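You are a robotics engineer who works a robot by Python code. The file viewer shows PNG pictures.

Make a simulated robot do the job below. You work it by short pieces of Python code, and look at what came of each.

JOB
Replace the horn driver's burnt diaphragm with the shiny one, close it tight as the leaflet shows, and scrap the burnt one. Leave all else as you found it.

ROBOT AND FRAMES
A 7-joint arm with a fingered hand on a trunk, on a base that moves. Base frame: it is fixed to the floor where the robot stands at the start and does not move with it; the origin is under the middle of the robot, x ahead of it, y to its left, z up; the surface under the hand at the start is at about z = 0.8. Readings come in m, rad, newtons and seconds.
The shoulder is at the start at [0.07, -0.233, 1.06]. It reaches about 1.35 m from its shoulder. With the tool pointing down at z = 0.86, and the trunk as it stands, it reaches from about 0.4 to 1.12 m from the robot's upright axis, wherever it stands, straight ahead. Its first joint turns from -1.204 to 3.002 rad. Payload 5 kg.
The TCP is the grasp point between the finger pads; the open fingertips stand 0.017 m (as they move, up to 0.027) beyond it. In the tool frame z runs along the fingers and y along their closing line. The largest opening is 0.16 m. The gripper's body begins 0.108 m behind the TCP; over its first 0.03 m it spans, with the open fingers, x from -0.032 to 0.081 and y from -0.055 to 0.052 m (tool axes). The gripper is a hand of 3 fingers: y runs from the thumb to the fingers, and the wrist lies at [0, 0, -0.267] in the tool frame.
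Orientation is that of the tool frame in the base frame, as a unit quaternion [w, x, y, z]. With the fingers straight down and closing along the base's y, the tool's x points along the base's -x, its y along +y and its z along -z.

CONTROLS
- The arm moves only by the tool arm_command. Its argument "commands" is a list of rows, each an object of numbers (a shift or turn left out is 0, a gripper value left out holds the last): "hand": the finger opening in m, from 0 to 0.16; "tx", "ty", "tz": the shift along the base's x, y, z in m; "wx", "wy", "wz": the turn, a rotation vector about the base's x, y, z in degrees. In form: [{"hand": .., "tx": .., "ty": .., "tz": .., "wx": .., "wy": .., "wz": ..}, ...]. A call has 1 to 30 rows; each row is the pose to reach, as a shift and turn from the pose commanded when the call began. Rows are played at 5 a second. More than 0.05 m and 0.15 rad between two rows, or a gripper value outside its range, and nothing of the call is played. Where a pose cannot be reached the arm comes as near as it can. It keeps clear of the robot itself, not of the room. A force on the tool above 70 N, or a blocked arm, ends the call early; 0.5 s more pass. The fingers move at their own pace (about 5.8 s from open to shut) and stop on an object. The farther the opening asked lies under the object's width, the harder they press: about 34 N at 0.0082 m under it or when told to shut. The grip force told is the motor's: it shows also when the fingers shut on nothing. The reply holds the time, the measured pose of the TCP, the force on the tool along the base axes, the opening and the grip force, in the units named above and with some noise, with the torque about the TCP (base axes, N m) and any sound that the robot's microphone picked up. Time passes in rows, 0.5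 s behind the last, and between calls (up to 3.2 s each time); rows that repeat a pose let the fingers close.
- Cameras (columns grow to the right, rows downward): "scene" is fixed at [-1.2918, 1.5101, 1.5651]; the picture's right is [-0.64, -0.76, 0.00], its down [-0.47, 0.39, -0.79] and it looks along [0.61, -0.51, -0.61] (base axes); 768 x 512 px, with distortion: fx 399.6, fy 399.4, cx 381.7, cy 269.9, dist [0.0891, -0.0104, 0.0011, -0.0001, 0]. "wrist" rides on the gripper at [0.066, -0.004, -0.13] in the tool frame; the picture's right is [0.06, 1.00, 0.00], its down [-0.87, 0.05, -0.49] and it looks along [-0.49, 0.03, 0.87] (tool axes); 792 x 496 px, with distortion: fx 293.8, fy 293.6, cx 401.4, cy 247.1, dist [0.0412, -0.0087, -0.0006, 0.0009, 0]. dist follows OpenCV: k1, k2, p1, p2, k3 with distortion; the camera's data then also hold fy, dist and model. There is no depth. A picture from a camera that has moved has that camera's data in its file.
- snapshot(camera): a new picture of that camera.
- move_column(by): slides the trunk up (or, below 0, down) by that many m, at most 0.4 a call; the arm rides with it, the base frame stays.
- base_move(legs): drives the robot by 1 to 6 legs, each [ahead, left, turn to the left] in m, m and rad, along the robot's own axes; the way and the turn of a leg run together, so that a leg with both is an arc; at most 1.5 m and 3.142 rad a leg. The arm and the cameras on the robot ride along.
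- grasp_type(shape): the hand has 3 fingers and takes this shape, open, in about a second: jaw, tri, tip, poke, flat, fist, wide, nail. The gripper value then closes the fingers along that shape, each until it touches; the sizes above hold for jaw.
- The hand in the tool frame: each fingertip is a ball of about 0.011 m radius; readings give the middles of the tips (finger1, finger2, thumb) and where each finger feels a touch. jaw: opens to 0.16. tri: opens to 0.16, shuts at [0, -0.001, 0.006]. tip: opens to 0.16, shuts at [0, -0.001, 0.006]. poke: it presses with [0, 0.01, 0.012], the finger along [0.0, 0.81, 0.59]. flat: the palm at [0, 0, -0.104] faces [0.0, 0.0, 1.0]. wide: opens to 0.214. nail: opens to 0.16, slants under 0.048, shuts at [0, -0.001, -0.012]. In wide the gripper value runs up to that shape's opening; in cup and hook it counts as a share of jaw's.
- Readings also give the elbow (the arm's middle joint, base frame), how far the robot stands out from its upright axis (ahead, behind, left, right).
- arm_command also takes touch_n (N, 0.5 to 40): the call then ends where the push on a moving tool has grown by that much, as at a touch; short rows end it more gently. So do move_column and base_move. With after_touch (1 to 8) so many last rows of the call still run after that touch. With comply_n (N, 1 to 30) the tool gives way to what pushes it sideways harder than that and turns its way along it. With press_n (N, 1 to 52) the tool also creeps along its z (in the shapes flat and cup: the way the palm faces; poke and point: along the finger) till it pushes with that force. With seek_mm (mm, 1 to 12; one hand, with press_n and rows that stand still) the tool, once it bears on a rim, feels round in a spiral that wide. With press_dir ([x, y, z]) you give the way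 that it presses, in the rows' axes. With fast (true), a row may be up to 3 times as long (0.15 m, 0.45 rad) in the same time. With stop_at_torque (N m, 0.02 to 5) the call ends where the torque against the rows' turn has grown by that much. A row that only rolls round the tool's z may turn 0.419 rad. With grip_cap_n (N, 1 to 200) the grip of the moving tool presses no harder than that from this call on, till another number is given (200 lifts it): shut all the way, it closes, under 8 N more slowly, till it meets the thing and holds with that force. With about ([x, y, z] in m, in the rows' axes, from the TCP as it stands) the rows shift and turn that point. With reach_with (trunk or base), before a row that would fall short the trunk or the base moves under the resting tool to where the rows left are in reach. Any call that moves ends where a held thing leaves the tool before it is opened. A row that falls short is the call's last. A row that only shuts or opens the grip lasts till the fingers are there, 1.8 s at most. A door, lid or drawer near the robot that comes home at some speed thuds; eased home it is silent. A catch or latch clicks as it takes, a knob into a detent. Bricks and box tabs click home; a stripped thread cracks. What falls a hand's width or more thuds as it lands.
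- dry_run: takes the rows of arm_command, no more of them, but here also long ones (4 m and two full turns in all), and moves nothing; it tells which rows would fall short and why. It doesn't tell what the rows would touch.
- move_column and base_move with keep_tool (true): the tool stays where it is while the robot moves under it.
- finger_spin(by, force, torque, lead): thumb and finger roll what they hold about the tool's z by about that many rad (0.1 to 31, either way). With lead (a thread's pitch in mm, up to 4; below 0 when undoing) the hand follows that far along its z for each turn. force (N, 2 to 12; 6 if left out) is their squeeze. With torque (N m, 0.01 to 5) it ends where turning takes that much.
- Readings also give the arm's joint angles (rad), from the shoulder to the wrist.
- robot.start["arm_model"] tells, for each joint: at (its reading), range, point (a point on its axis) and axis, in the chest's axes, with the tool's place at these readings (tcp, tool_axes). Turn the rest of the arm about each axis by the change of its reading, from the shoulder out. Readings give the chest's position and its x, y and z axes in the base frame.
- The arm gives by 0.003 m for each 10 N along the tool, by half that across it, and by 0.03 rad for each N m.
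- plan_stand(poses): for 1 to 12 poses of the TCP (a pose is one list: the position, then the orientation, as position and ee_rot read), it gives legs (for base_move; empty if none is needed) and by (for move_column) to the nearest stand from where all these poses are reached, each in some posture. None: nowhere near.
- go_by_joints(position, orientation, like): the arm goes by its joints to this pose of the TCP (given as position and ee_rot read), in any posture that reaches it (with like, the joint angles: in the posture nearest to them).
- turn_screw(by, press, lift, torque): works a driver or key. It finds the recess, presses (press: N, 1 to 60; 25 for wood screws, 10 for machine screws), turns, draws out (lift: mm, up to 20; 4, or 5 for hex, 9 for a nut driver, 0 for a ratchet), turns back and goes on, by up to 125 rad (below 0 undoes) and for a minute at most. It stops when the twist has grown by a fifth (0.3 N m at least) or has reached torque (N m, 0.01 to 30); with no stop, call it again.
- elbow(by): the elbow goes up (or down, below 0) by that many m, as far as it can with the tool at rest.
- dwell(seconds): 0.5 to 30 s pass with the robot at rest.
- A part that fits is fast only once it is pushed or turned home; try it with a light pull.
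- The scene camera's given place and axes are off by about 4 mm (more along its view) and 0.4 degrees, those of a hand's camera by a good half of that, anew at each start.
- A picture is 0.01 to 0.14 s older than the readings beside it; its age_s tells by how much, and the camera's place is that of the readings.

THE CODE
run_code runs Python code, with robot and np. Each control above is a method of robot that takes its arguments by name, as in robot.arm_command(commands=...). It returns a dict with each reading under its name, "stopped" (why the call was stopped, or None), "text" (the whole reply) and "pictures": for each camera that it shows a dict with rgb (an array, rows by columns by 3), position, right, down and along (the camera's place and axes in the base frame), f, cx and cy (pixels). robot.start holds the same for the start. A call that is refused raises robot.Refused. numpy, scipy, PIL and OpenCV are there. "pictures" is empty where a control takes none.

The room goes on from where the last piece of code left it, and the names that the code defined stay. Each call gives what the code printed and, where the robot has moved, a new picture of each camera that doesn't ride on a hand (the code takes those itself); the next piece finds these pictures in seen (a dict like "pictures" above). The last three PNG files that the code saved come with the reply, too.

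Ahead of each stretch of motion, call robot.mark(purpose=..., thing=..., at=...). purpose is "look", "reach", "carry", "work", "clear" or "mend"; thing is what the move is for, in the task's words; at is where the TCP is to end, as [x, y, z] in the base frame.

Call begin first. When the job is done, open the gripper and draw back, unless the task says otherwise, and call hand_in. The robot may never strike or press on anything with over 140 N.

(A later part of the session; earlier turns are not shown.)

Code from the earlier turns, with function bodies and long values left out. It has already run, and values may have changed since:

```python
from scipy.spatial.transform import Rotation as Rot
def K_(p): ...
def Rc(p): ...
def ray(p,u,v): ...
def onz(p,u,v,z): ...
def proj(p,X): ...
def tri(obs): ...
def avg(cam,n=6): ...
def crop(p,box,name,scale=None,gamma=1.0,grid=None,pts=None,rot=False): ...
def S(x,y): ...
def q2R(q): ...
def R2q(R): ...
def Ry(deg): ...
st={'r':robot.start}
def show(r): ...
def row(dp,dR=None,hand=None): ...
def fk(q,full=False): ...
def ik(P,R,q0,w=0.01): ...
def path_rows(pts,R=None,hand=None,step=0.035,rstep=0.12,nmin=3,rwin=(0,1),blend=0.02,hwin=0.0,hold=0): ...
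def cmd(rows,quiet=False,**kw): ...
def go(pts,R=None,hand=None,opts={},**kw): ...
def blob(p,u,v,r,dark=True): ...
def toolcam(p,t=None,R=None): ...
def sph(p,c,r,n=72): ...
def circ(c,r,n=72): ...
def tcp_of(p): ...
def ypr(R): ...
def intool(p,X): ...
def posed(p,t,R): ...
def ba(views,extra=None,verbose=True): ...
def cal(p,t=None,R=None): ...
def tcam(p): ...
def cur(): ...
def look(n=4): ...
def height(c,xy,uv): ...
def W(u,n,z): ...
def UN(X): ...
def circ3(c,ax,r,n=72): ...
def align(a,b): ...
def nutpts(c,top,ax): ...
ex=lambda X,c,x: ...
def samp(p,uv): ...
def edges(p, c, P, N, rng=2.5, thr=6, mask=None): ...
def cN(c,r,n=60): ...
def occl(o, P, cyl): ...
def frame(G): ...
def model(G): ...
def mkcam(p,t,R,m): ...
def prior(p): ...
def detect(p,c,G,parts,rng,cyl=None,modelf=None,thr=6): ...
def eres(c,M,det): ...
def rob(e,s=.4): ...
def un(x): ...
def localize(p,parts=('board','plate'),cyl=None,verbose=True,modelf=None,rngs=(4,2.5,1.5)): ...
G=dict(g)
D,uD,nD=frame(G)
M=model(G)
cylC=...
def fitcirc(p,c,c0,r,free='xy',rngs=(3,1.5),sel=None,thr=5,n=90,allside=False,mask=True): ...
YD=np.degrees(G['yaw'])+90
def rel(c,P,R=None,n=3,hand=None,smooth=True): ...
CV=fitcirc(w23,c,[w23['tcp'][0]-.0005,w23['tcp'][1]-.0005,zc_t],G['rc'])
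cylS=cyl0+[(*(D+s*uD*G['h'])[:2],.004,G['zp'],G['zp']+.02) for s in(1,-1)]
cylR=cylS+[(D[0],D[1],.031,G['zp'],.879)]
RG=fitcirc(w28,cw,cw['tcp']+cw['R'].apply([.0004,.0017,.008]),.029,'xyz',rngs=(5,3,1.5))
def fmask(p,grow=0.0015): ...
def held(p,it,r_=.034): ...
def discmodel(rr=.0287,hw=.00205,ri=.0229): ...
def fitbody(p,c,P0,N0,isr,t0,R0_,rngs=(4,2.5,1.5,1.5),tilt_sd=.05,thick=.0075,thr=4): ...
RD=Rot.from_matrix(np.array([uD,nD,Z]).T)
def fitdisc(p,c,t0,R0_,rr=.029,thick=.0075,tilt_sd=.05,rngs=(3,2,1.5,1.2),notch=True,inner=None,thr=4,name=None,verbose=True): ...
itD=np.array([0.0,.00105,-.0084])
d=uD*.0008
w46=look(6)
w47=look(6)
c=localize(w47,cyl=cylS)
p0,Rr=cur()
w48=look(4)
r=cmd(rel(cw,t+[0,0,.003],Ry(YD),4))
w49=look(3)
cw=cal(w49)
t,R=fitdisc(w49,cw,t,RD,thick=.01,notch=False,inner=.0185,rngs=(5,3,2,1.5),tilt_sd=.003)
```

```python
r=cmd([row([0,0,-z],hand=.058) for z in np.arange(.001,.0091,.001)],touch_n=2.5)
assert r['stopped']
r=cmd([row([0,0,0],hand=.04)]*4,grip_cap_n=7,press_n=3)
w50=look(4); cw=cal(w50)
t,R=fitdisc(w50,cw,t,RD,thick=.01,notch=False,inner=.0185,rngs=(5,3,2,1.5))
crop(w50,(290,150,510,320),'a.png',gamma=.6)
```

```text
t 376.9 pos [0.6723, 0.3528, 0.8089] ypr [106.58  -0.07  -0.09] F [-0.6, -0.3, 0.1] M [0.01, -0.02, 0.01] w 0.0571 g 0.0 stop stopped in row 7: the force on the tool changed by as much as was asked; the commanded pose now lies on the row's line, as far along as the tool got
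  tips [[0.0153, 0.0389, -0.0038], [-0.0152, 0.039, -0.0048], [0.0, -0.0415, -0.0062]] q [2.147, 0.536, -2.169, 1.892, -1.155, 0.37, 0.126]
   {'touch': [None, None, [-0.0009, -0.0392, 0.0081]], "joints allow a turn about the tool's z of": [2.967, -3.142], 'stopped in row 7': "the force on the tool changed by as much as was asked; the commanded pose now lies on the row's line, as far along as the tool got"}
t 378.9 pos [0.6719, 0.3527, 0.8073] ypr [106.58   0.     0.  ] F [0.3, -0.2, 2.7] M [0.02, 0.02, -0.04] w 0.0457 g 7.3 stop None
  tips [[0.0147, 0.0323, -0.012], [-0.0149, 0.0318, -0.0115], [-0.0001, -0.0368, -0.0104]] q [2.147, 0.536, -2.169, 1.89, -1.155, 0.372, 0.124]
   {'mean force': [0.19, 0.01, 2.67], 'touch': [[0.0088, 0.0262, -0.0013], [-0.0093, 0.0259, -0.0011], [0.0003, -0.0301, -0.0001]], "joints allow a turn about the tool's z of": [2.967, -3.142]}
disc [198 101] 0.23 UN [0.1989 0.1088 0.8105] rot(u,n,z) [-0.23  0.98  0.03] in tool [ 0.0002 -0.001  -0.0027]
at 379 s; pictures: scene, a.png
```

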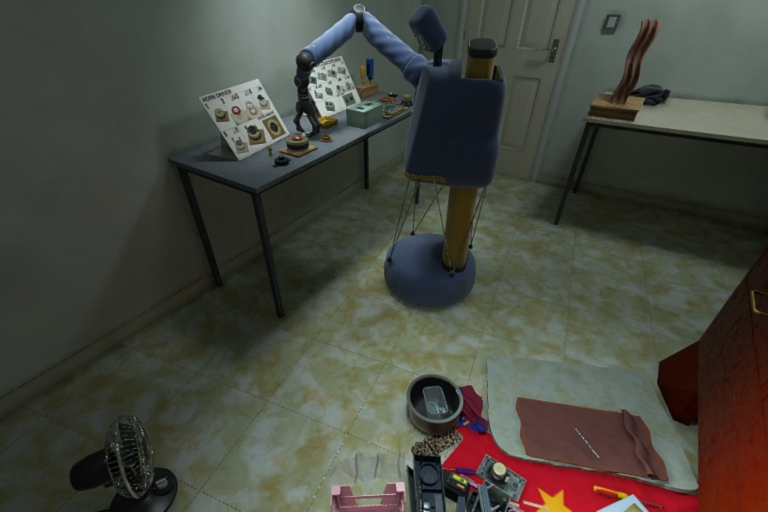

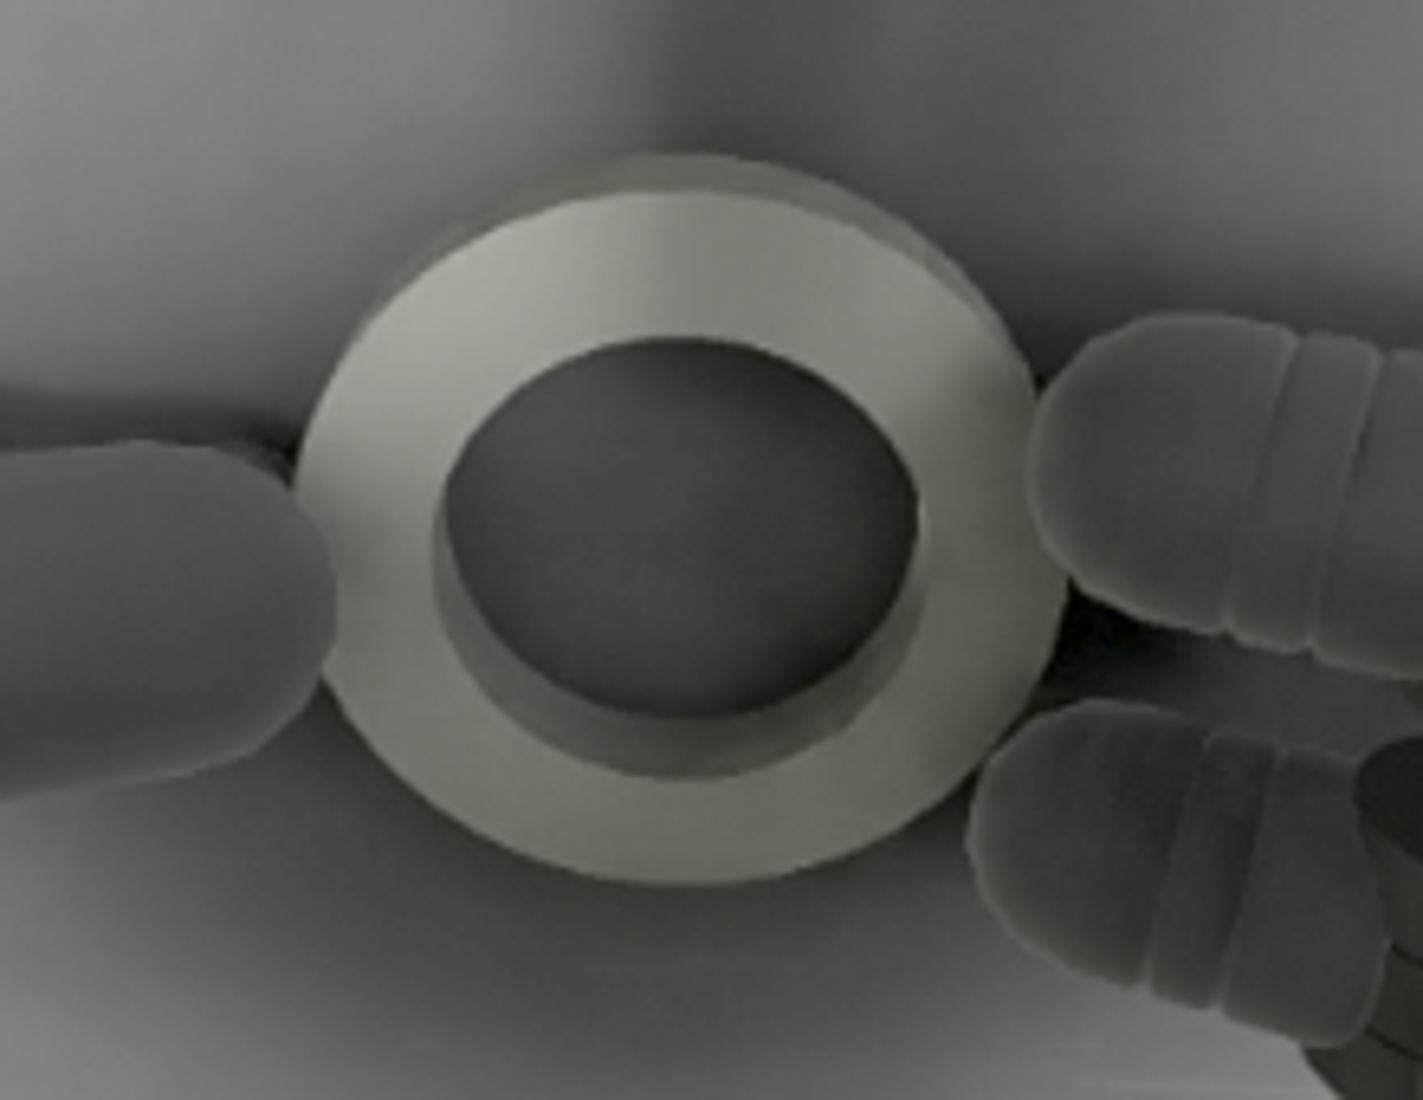

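```python
robot.mark(purpose='mend',thing='white ring',at=[RG[0],RG[1],0.803])
r=cmd([row([0,0,0],hand=.0555),row([0,0,-.001],hand=.0555),row([0,0,-.002],hand=.0555),row([0,0,-.002],hand=.0555)])
w51=look(3); cw=cal(w51)
t,R=fitdisc(w51,cw,t,RD,thick=.01,notch=False,inner=.0185,rngs=(5,3,2,1.5))
crop(w51,(290,150,510,320),'a.png',gamma=.6)
```

```text
t 381.0 pos [0.671, 0.3531, 0.8054] ypr [106.58   0.     0.  ] F [0.2, -0.2, 2.0] M [-0.06, -0.02, -0.02] w 0.0542 g 0.1 stop None
  tips [[0.0149, 0.0381, -0.0064], [-0.015, 0.038, -0.0082], [-0.0004, -0.0394, -0.0088]] q [2.142, 0.536, -2.169, 1.89, -1.154, 0.367, 0.126]
   {'touch': [[0.014, 0.0335, 0.0037], None, [-0.0009, -0.0355, 0.0047]], "joints allow a turn about the tool's z of": [2.967, -3.142]}
disc [220  99] 0.23 UN [0.1977 0.106  0.811 ] rot(u,n,z) [-0.31  0.81 -0.58] in tool [ 0.0006  0.0015 -0.0055]
at 381 s; pictures: scene, a.png
```

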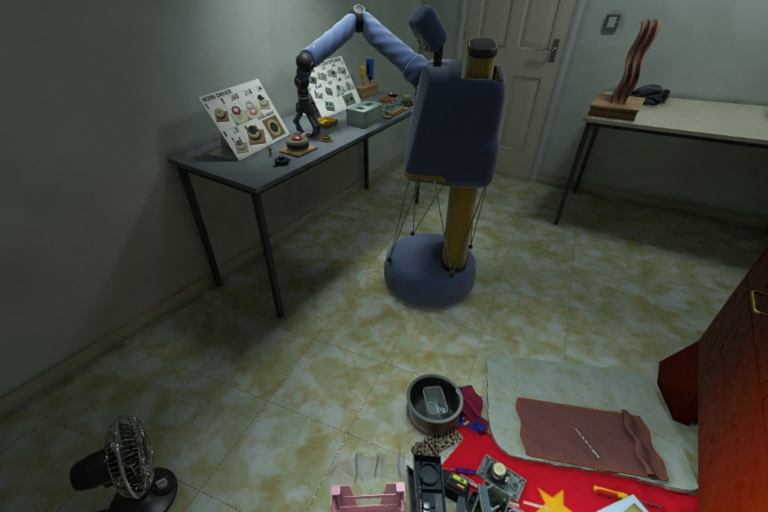

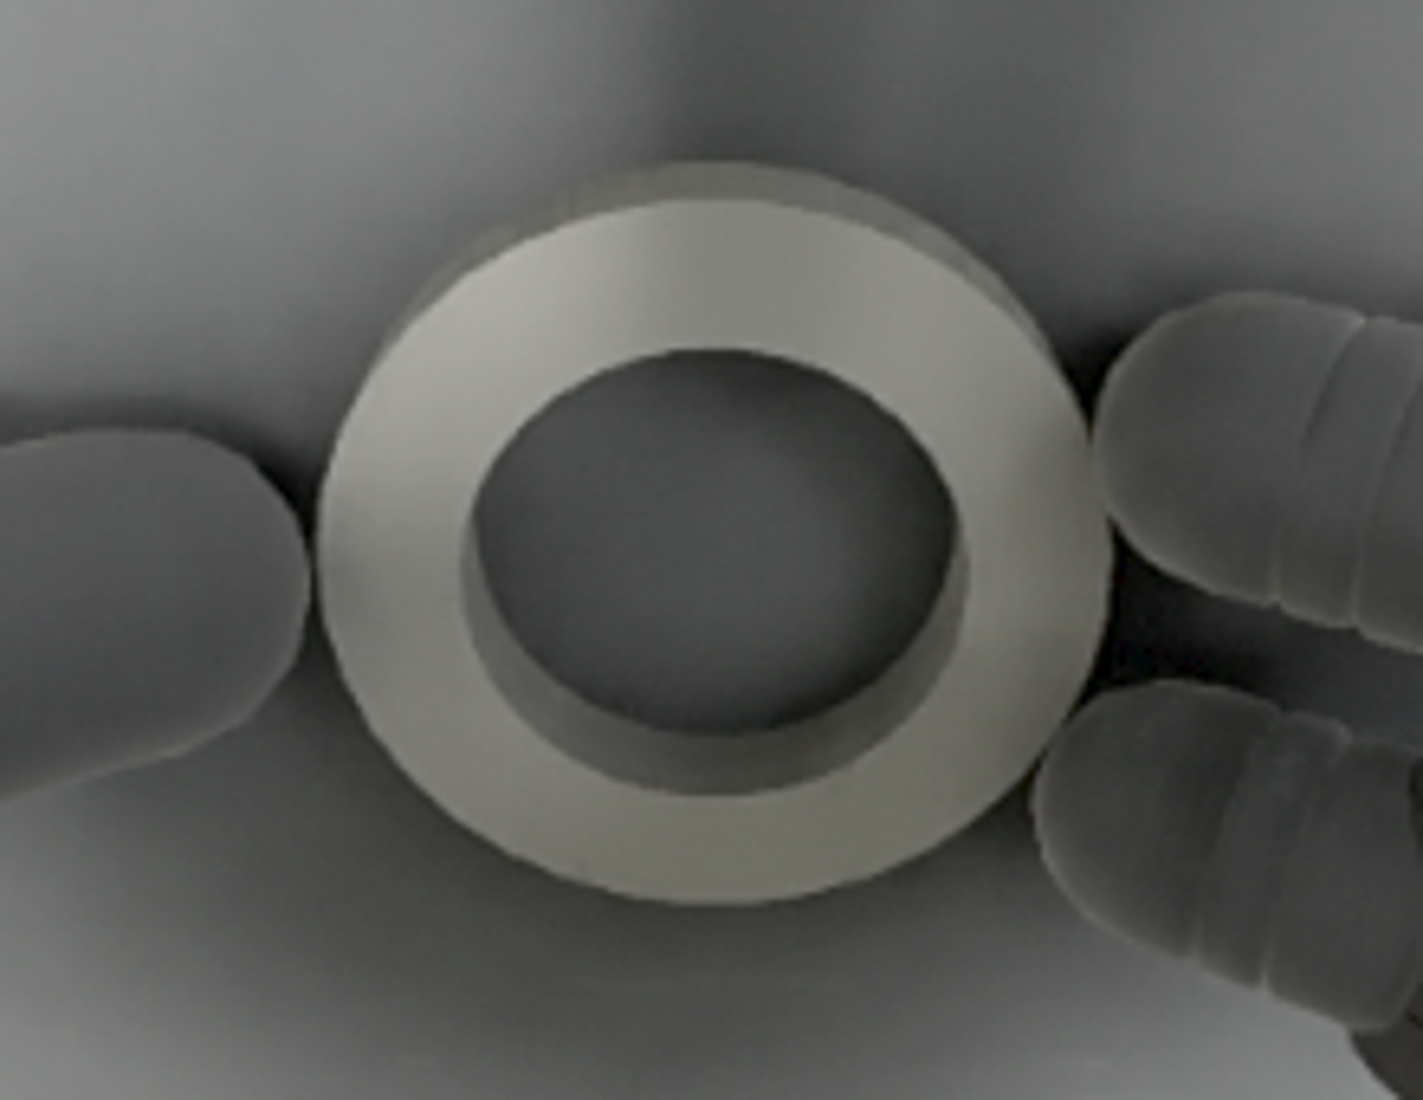

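```python
r=cmd([row([0,0,-.0015]),row([0,0,-.003],hand=.051),row([0,0,-.003],hand=.04),row([0,0,-.003],hand=.04),row([0,0,-.003],hand=.04)],grip_cap_n=7)
w52=look(3); cw=cal(w52)
t,R=fitdisc(w52,cw,t,RD,thick=.01,notch=False,inner=.0185,rngs=(5,3,2,1.5))
itR=cw['R'].inv().apply(t-cw['tcp'])
crop(w52,(290,150,510,320),'a.png',gamma=.6)
```

```text
t 382.2 pos [0.6729, 0.3529, 0.8035] ypr [106.51   0.09  -0.07] F [0.7, 0.2, 5.7] M [0.04, -0.08, -0.03] w 0.0524 g 7.2 stop None
  tips [[0.0151, 0.0364, -0.0084], [-0.015, 0.0365, -0.0086], [-0.0002, -0.0373, -0.0097]] q [2.14, 0.536, -2.169, 1.89, -1.154, 0.365, 0.126]
   {'mean force': [0.53, -0.07, 5.64], 'touch': [[0.0117, 0.0296, -0.002], [-0.0128, 0.0272, -0.0053], [-0.0004, -0.0294, -0.0018]], "joints allow a turn about the tool's z of": [2.967, -3.142]}
disc [202 104] 0.25 UN [0.1987 0.1074 0.8105] rot(u,n,z) [-0.22  0.82 -0.87] in tool [ 0.0006  0.0015 -0.0069]
at 382 s; pictures: scene, a.png
```

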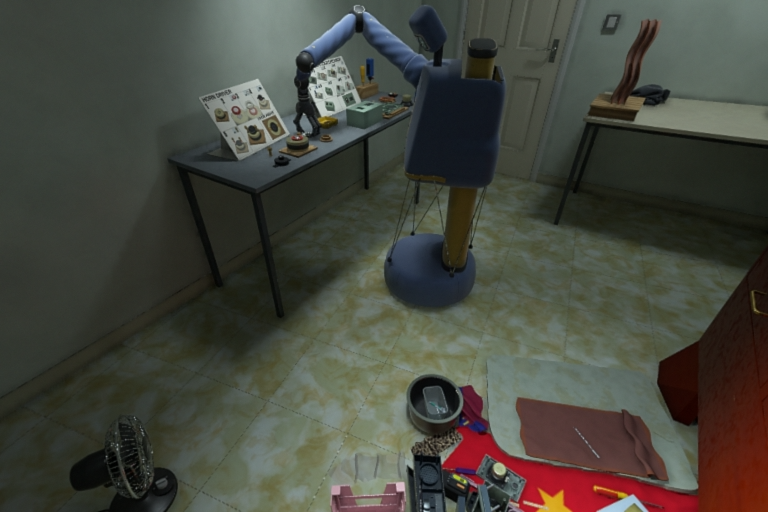

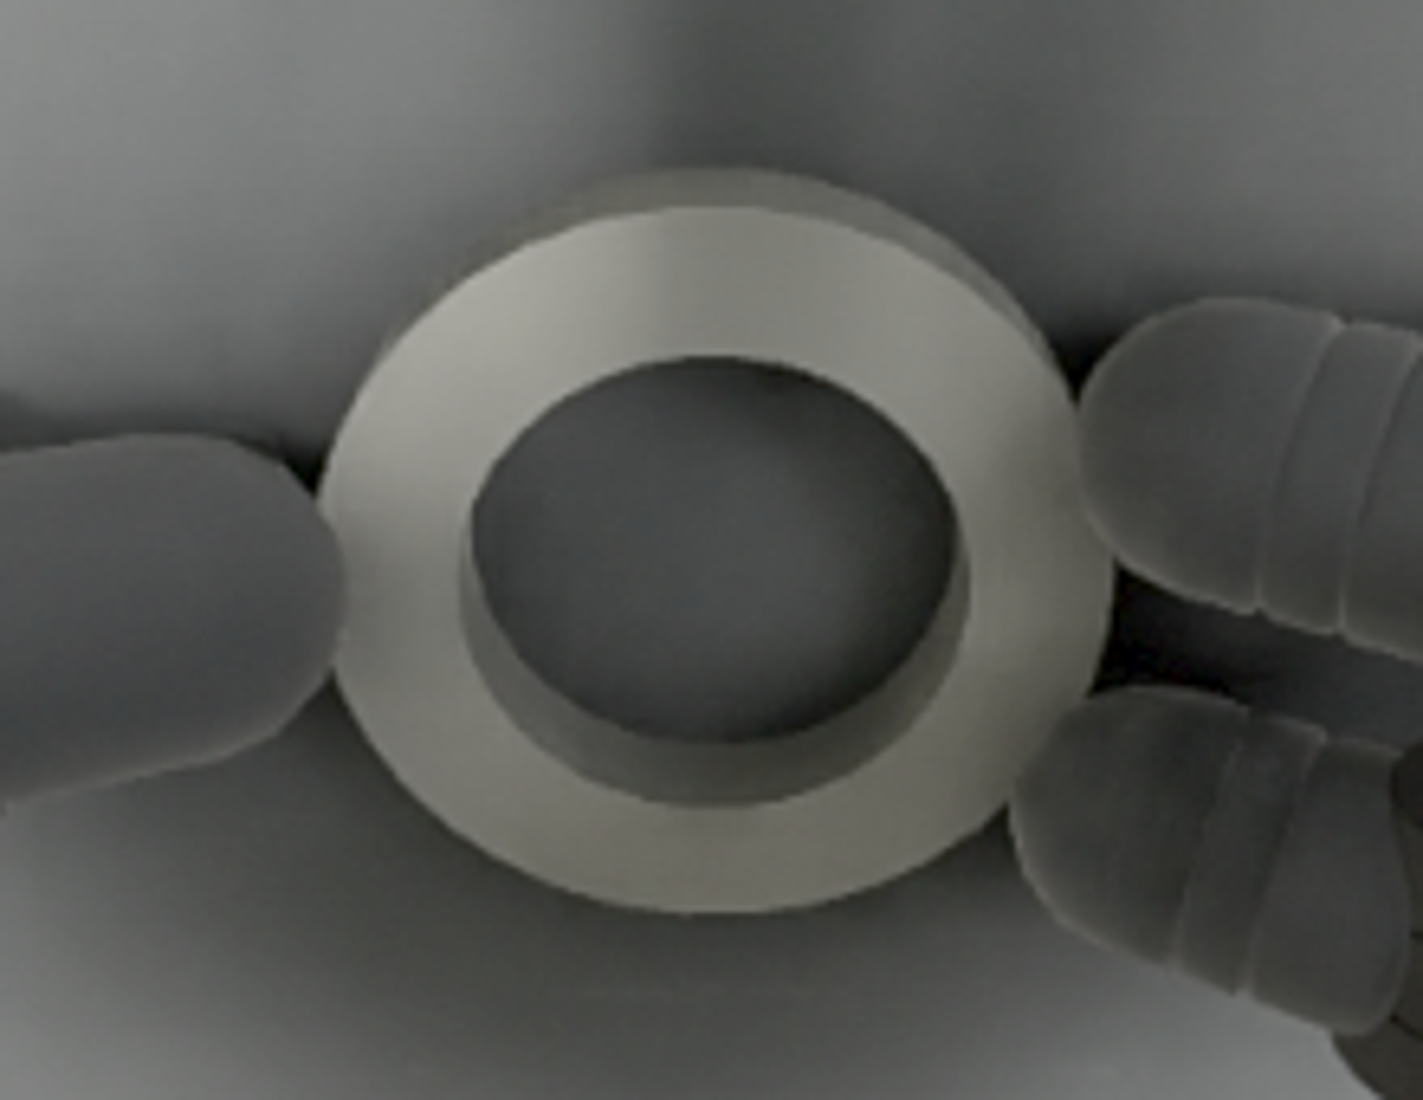

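```python
robot.mark(purpose='carry',thing='white ring',at=[D[0],D[1],0.872])
p0,Rr=cur()
tgt=W(0,0,.8887)-Ry(YD).apply(itR)
r=go([[p0[0],p0[1],.908],[tgt[0],tgt[1],.908],tgt],Ry(YD),blend=0.025,step=0.028)
w53=look(5); c=localize(w53,cyl=cylS+held(w53,itR)); w53['c']=c
t,R=fitdisc(w53,c,c['tcp']+c['R'].apply(itR),RD,thick=.01,notch=False,inner=.0185,rngs=(5,3,2,1.5))
crop(w53,(270,90,530,340),'a.png',gamma=.7,pts=np.vstack([proj(c,M['plate'][0]),proj(c,t+R.apply(circ([0,0,0],.029)))]))
```

```text
t 386.5 pos [0.5115, 0.5114, 0.8792] ypr [107.08  -0.46   0.34] F [0.5, 0.2, -0.5] M [-0.01, -0.01, 0.01] w 0.0514 g 7.0 stop None
  tips [[0.0151, 0.0364, -0.0084], [-0.0149, 0.0351, -0.009], [-0.0002, -0.0373, -0.0097]] q [2.15, 0.225, -1.983, 1.766, -1.187, 0.499, 0.354]
   {'touch': [[0.011, 0.0276, -0.0063], [-0.011, 0.0284, -0.006], [0.0015, -0.0278, -0.0072]], "joints allow a turn about the tool's z of": [2.618, -3.665]}
loc 68 0.31 [-0.18  1.05 -0.19  1.21  0.59 -0.26] tcp [0.5106 0.5127 0.8795] [107.1   -0.68   0.22]
disc [190 113] 0.22 UN [-0.0006 -0.0011  0.887 ] rot(u,n,z) [0.67 2.27 3.76] in tool [ 0.0006  0.0015 -0.0075]
at 386 s; pictures: scene, a.png
```

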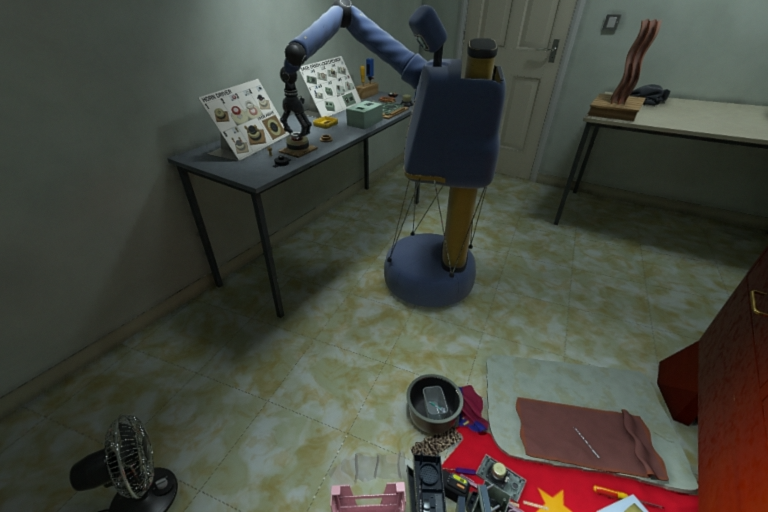

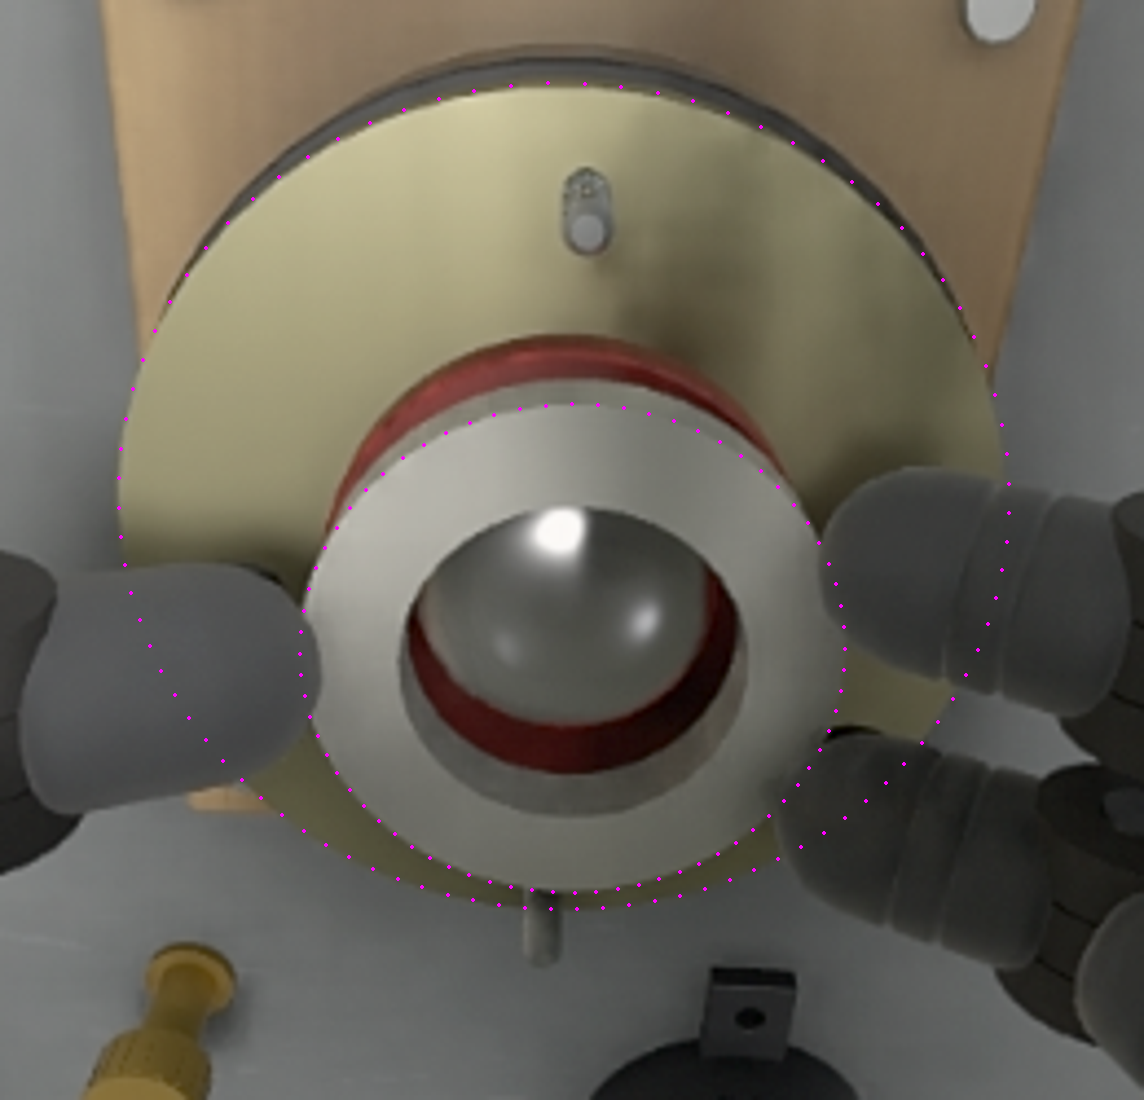

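```python
d=uD*.0006+nD*.001
r=cmd([row(d+[0,0,-z]) for z in [.001,.003,.005]+list(np.arange(.006,.0131,.001))],touch_n=2.5)
w54=look(5); c=localize(w54,cyl=cylS+held(w54,itR)); w54['c']=c
t,R=fitdisc(w54,c,c['tcp']+c['R'].apply(itR),RD,thick=.01,notch=False,inner=.0185,rngs=(5,3,2,1.5))
crop(w54,(270,90,530,340),'a.png',gamma=.7,pts=np.vstack([proj(c,M['plate'][0]),proj(c,circ(W(0,0,.8787),.029))]))
```

```text
t 389.1 pos [0.512, 0.5111, 0.8695] ypr [107.09  -0.18   0.14] F [-0.2, 0.4, 0.9] M [-0.01, 0.05, -0.05] w 0.051 g 7.4 stop stopped in row 11: the force on the tool changed by as much as was asked; the commanded pose now lies on the row's line, as far along as the tool got
  tips [[0.0156, 0.0363, -0.009], [-0.0152, 0.0346, -0.0098], [-0.0002, -0.0373, -0.0097]] q [2.14, 0.222, -1.986, 1.766, -1.187, 0.489, 0.354]
   {'touch': [[0.0106, 0.0285, -0.0074], [-0.0124, 0.028, -0.0072], [0.0014, -0.0282, -0.007]], "joints allow a turn about the tool's z of": [2.618, -3.665], 'stopped in row 11': "the force on the tool changed by as much as was asked; the commanded pose now lies on the row's line, as far along as the tool got"}
loc 87 0.25 [-0.15  0.78 -0.03  0.02  1.87 -0.28] tcp [0.5118 0.5123 0.87  ] [107.09  -0.19   0.14]
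disc [199  77] 0.21 UN [0.     0.0001 0.8778] rot(u,n,z) [-0.28  0.69 -1.95] in tool [ 0.0005  0.0013 -0.0078]
at 389 s; pictures: scene, a.png
```

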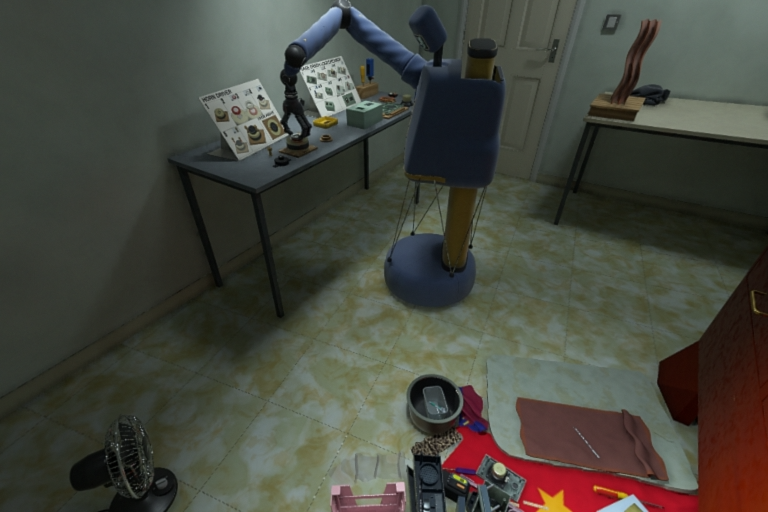

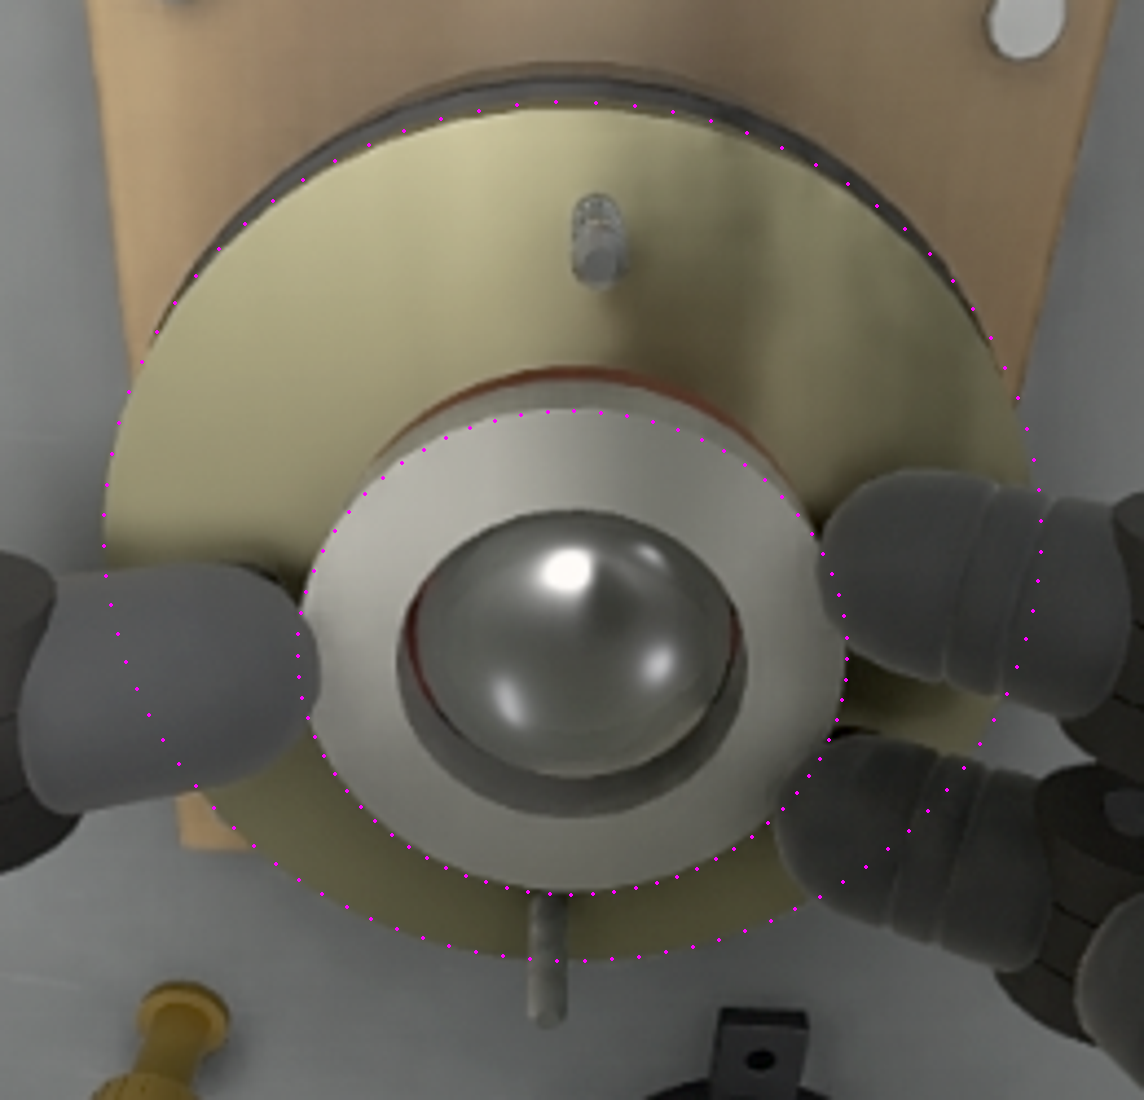

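```python
robot.mark(purpose='clear',thing='white ring',at=[D[0],D[1],0.92])
r=cmd([row([0,0,.001],hand=.062),row([0,0,.004],hand=.062),row([0,0,.007],hand=.062)]+[row([0,0,z]) for z in(.012,.022,.036,.047,.052)])
w55=look(5); c=localize(w55,cyl=cylR); w55['c']=c
t,R=fitdisc(w55,c,W(0,0,.8787),RD,thick=.01,notch=False,inner=.0185,rngs=(5,3,2,1.5))
crop(w55,(290,90,510,290),'a.png',gamma=.7,pts=np.vstack([proj(c,M['plate'][0]),proj(c,circ(W(0,0,.8787),.029))]))
```

```text
t 391.0 pos [0.5117, 0.5118, 0.9219] ypr [107.09  -0.28   0.2 ] F [-0.5, 0.7, -0.6] M [-0.04, -0.01, 0.01] w 0.0619 g 0.1 stop None
  tips [[0.0152, 0.0418, -0.0007], [-0.0149, 0.0412, -0.0004], [-0.0002, -0.043, -0.0024]] q [2.192, 0.223, -1.958, 1.738, -1.232, 0.555, 0.323]
   {"joints allow a turn about the tool's z of": [2.618, -3.665]}
loc 102 0.17 [ 0.21  0.28 -0.57  0.3  -0.72  0.26] tcp [0.5114 0.5122 0.9215] [107.1   -0.27   0.11]
disc [193  75] 0.11 UN [0.0004 0.0005 0.8786] rot(u,n,z) [0.05 0.74 0.03] in tool [0.0012 0.0004 0.0429]
at 391 s; pictures: scene, a.png
```

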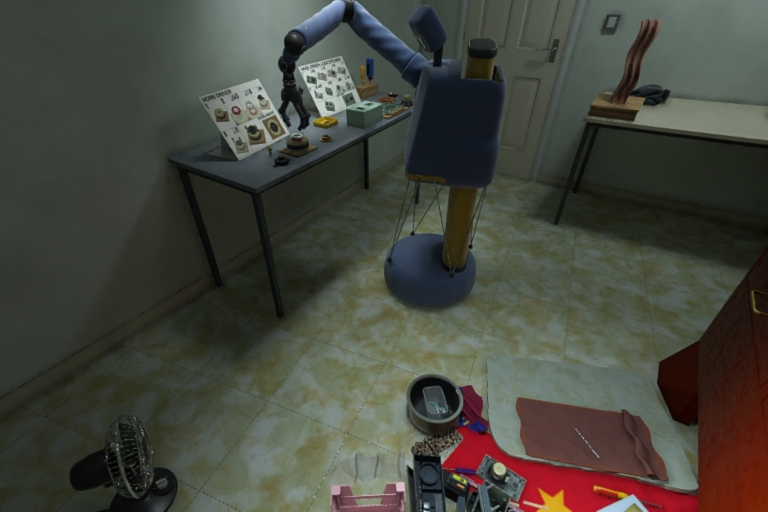

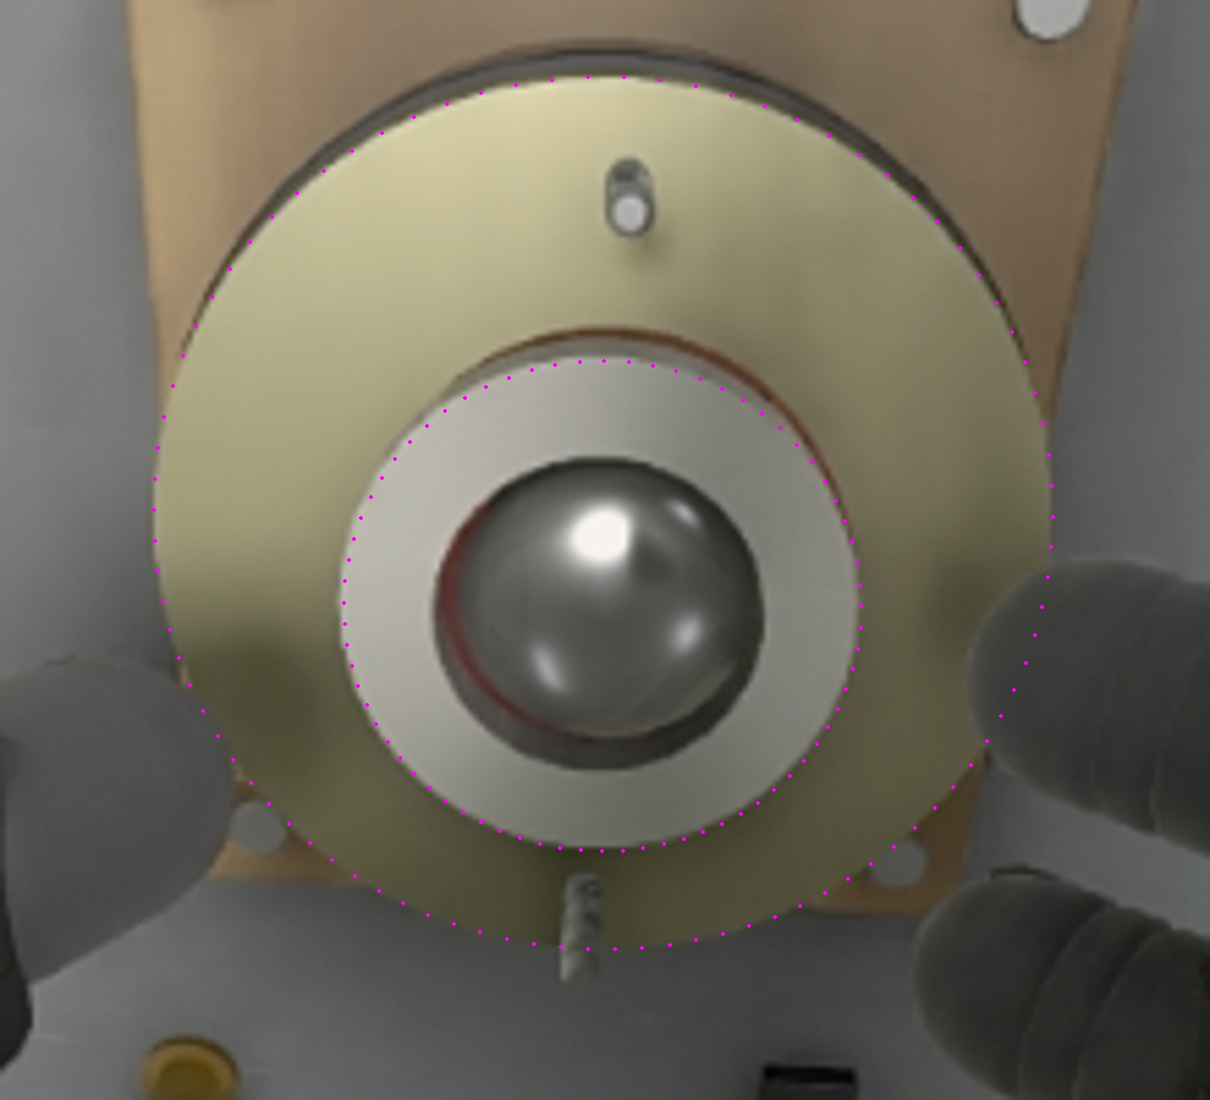

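```python
robot.mark(purpose='reach',thing='cover of the horn driver',at=[CV[0],CV[1],0.821])
r=robot.grasp_type(shape='tip'); st['r']=r
r=go([[CV[0],CV[1],.92],[CV[0],CV[1],.845]],Ry(YD),hand=.08,blend=0.05,step=0.027)
w56=look(5); cw=cal(w56)
cv=fitcirc(w56,cw,CV[:3],G['rc'],'xyz',rngs=(6,3,1.5),thr=3); print(cw['R'].inv().apply(cv[:3]-cw['tcp']))
crop(w56,(280,70,520,320),'a.png',gamma=.5,grid=10,pts=proj(cw,circ(cv[:3],G['rc'])))
```

```text
t 395.0 pos [0.42, 0.6614, 0.8442] ypr [107.09  -0.12   0.23] F [0.0, -1.3, 0.4] M [0.01, 0.04, 0.01] w 0.0799 g 0.1 stop None
  tips [[0.0147, 0.0504, 0.0062], [-0.0146, 0.0502, 0.0058], [0.0007, -0.0519, 0.0047]] q [2.073, -0.082, -1.976, 1.454, -1.182, 0.546, 0.372]
   {"joints allow a turn about the tool's z of": [2.618, -2.967]}
fit 61 0.08 [0.4183 0.6598 0.8216 0.0335]
[0.0006 0.0011 0.0233]
at 395 s; pictures: scene, a.png
```

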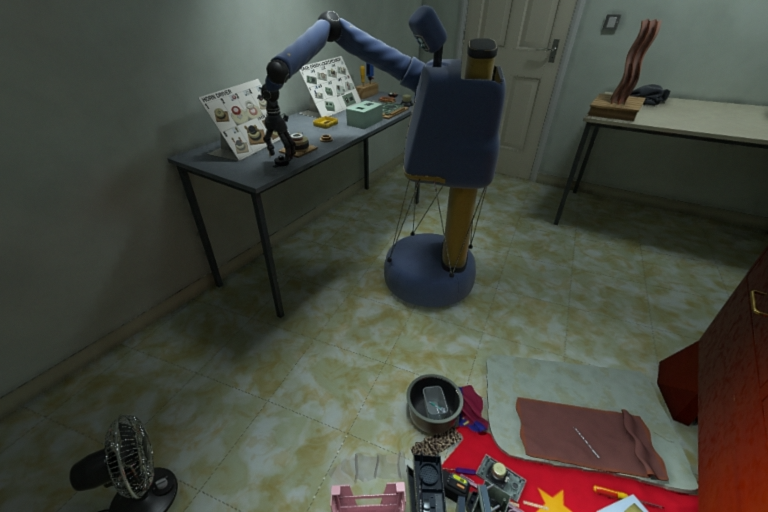

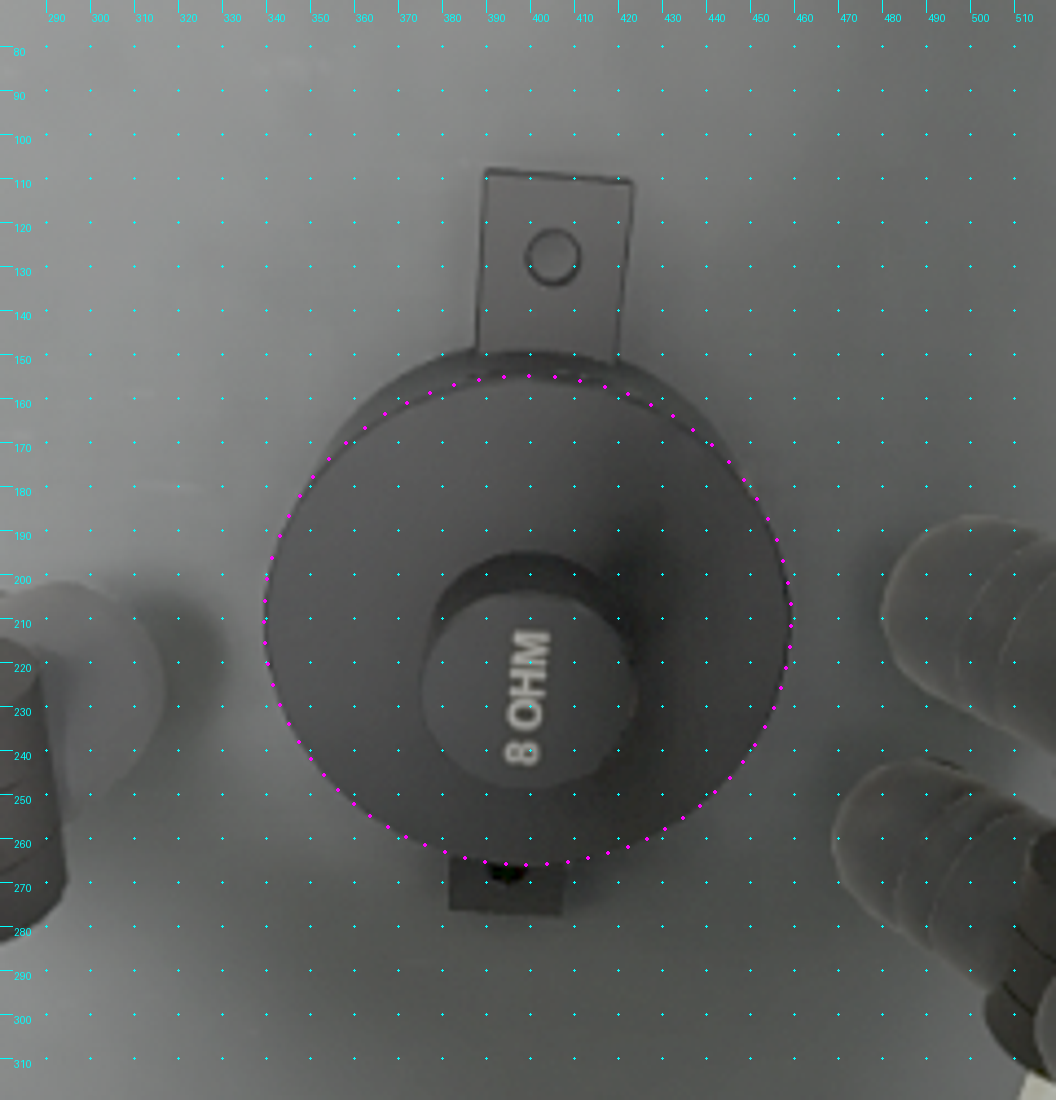

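```python
r=cmd(rel(cw,cv[:3]-Ry(YD).apply([0,.001,.0008]),Ry(YD),4),quiet=True)
w57=look(3); cw=cal(w57); cv=fitcirc(w57,cw,cv[:3],G['rc'],'xyz',rngs=(5,3,1.5),thr=3); it=cw['R'].inv().apply(cv[:3]-cw['tcp']); print(it)
assert np.linalg.norm(it-[0,.001,.0008])<.0022
r=cmd([row([0,0,0],hand=.05)]*3,grip_cap_n=12)
w58=look(3); cw=cal(w58); cv=fitcirc(w58,cw,cv[:3],G['rc'],'xyz',rngs=(5,3,1.5),thr=3); itC=cw['R'].inv().apply(cv[:3]-cw['tcp']); print(itC)
assert all(t_ is not None for t_ in r['touch']) and .056<r['width']<.063
robot.mark(purpose='carry',thing='cover of the horn driver',at=[D[0],D[1],0.882])
p0,Rr=cur(); tgt=W(0,0,G['zc']+.026)-Ry(YD).apply(itC)
r=go([[p0[0],p0[1],.93],[tgt[0],tgt[1],.93],tgt],Ry(YD),blend=0.02,step=0.033)
w59=look(6); c=localize(w59,cyl=cylC+held(w59,itC+[0,0,.005],.037)); w59['c']=c
cv=fitcirc(w59,c,c['tcp']+c['R'].apply(itC),G['rc'],'xyz',rngs=(4,3,1.5),thr=3); print(UN(cv[:3]))
crop(w59,(280,70,520,320),'a.png',gamma=.5,grid=10,pts=np.vstack([proj(c,circ(cv[:3],G['rc'])),proj(c,M['plate'][0])]))
```

```text
fit 70 0.24 [0.4178 0.6594 0.822  0.0335]
[-0.0004  0.0013  0.0012]
t 397.6 pos [0.4195, 0.6593, 0.8225] ypr [106.67   0.39   0.14] F [0.6, 0.2, -0.2] M [-0.01, 0.0, 0.0] w 0.0592 g 11.6 stop None
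  tips [[0.0152, 0.0394, 0.006], [-0.0151, 0.0407, 0.0069], [-0.0006, -0.0411, 0.0049]] q [2.047, -0.086, -1.983, 1.457, -1.176, 0.518, 0.387]
   {'mean force': [0.09, 0.17, 0.26], 'touch': [[0.0122, 0.0314, 0.006], [-0.0134, 0.0329, 0.0059], [-0.0016, -0.032, 0.0047]], "joints allow a turn about the tool's z of": [2.618, -2.967]}
fit 50 0.14 [0.4177 0.6605 0.8214 0.0335]
[-0.0015  0.0011  0.0016]
t 400.8 pos [0.5134, 0.5105, 0.9083] ypr [106.67   0.16   0.02] F [0.3, 0.9, -1.2] M [0.01, 0.0, -0.04] w 0.0591 g 12.2 stop None
  tips [[0.0152, 0.0394, 0.006], [-0.0151, 0.0407, 0.0069], [-0.0006, -0.0411, 0.0049]] q [2.222, 0.209, -2.025, 1.758, -1.157, 0.564, 0.36]
   {'touch': [[0.0114, 0.0331, 0.0057], [-0.0128, 0.0317, 0.0061], [-0.001, -0.0318, 0.0041]], "joints allow a turn about the tool's z of": [2.618, -3.665]}
loc 56 0.19 [-0.6   0.45  0.16  0.75 -0.34  0.57] tcp [0.5132 0.5107 0.9091] [106.67   0.02  -0.16]
fit 48 0.17 [0.5116 0.5117 0.9076 0.0335]
[-0.      0.001   0.9076]
at 401 s; pictures: scene, a.png
```

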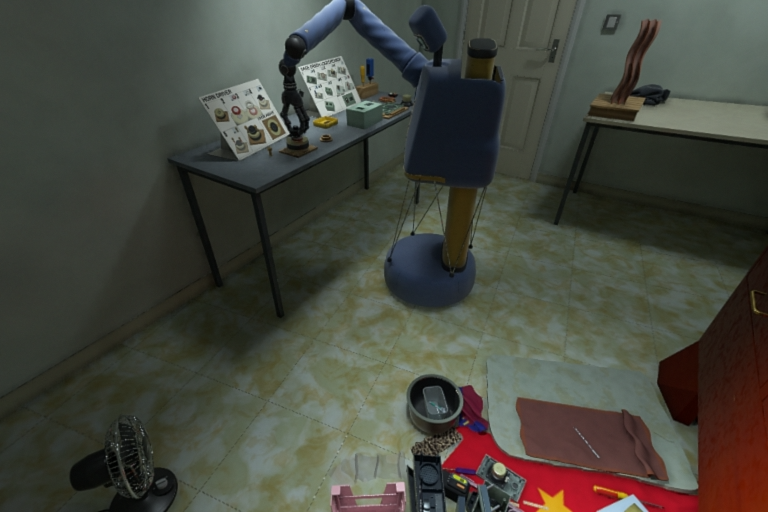

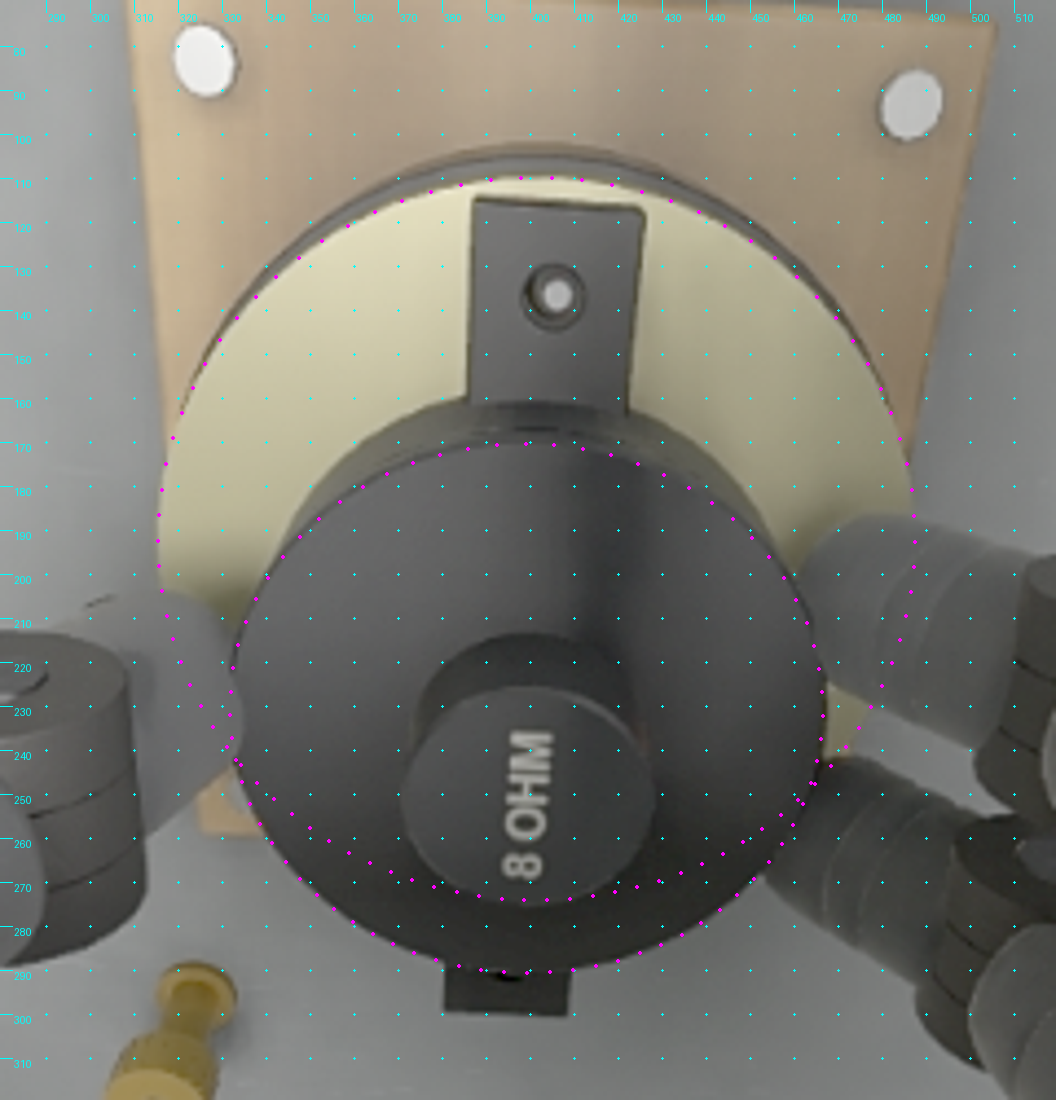

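```python
ze=cv[2]-.0143
hB=UN(onz(c,405.4,137,ze)); eA=(UN(onz(c,380.3,299,ze))+UN(onz(c,408.3,300.7,ze)))/2; sB=UN(onz(c,*blob(w59,406.3,136.7,4.5,False),.8825))
print(hB,eA,sB)
yaw=np.arctan2(hB[1]-eA[1],hB[0]-eA[0]); n0=hB[1]-yaw*hB[0]; u0=hB[0]-sB[0]; print(np.degrees(yaw),u0,n0)
assert abs(yaw)<.04 and abs(n0)<.002 and abs(u0)<.002
d=-uD*u0*.7-nD*(n0-sB[1]*.5); dR=Rot.from_rotvec([0,0,-yaw])
r=cmd([row(d+[0,0,-z],dR) for z in [.001,.003]+list(np.arange(.0045,.0311,.0015))],touch_n=3)
w60=look(6); c=localize(w60,cyl=cylC+held(w60,itC+[0,0,.005],.037)); w60['c']=c
cv=fitcirc(w60,c,c['tcp']+c['R'].apply(itC),G['rc'],'xyz',rngs=(4,3,1.5),thr=3); print(UN(cv[:3]))
crop(w60,(280,70,520,320),'a.png',gamma=.5,grid=10,pts=np.vstack([proj(c,circ(W(0,0,G['zc']),G['rc'])),proj(c,M['plate'][0])]))
```

```text
[0.0452 0.0006 0.8933] [-0.0519  0.0015  0.8933] [ 0.0437 -0.0001  0.8825]
-0.525811995991906 0.001476690946615608 0.000992683176021458
t 405.5 pos [0.5117, 0.5109, 0.882] ypr [107.15  -0.07  -0.09] F [1.8, 0.7, 1.8] M [0.0, -0.02, -0.05] w 0.0592 g 12.6 stop stopped in row 20: the force on the tool changed by as much as was asked; the commanded pose now lies on the row's line, as far along as the tool got
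  tips [[0.0152, 0.0394, 0.006], [-0.0151, 0.0407, 0.0069], [0.0004, -0.0423, 0.0044]] q [2.187, 0.208, -2.028, 1.77, -1.143, 0.524, 0.368]
   {'touch': [[0.012, 0.0329, 0.0059], [-0.0123, 0.0324, 0.0061], [-0.0001, -0.0331, 0.0049]], "joints allow a turn about the tool's z of": [2.618, -3.665], 'stopped in row 20': "the force on the tool changed by as much as was asked; the commanded pose now lies on the row's line, as far along as the tool got"}
loc 84 0.3 [-0.29  0.27 -0.49  0.6   0.89 -0.91] tcp [0.5111 0.5116 0.8817] [107.17  -0.18  -0.04]
fit 50 0.18 [0.5099 0.5125 0.8808 0.0335]
[-0.0013 -0.0005  0.8808]
at 405 s; pictures: scene, a.png
```

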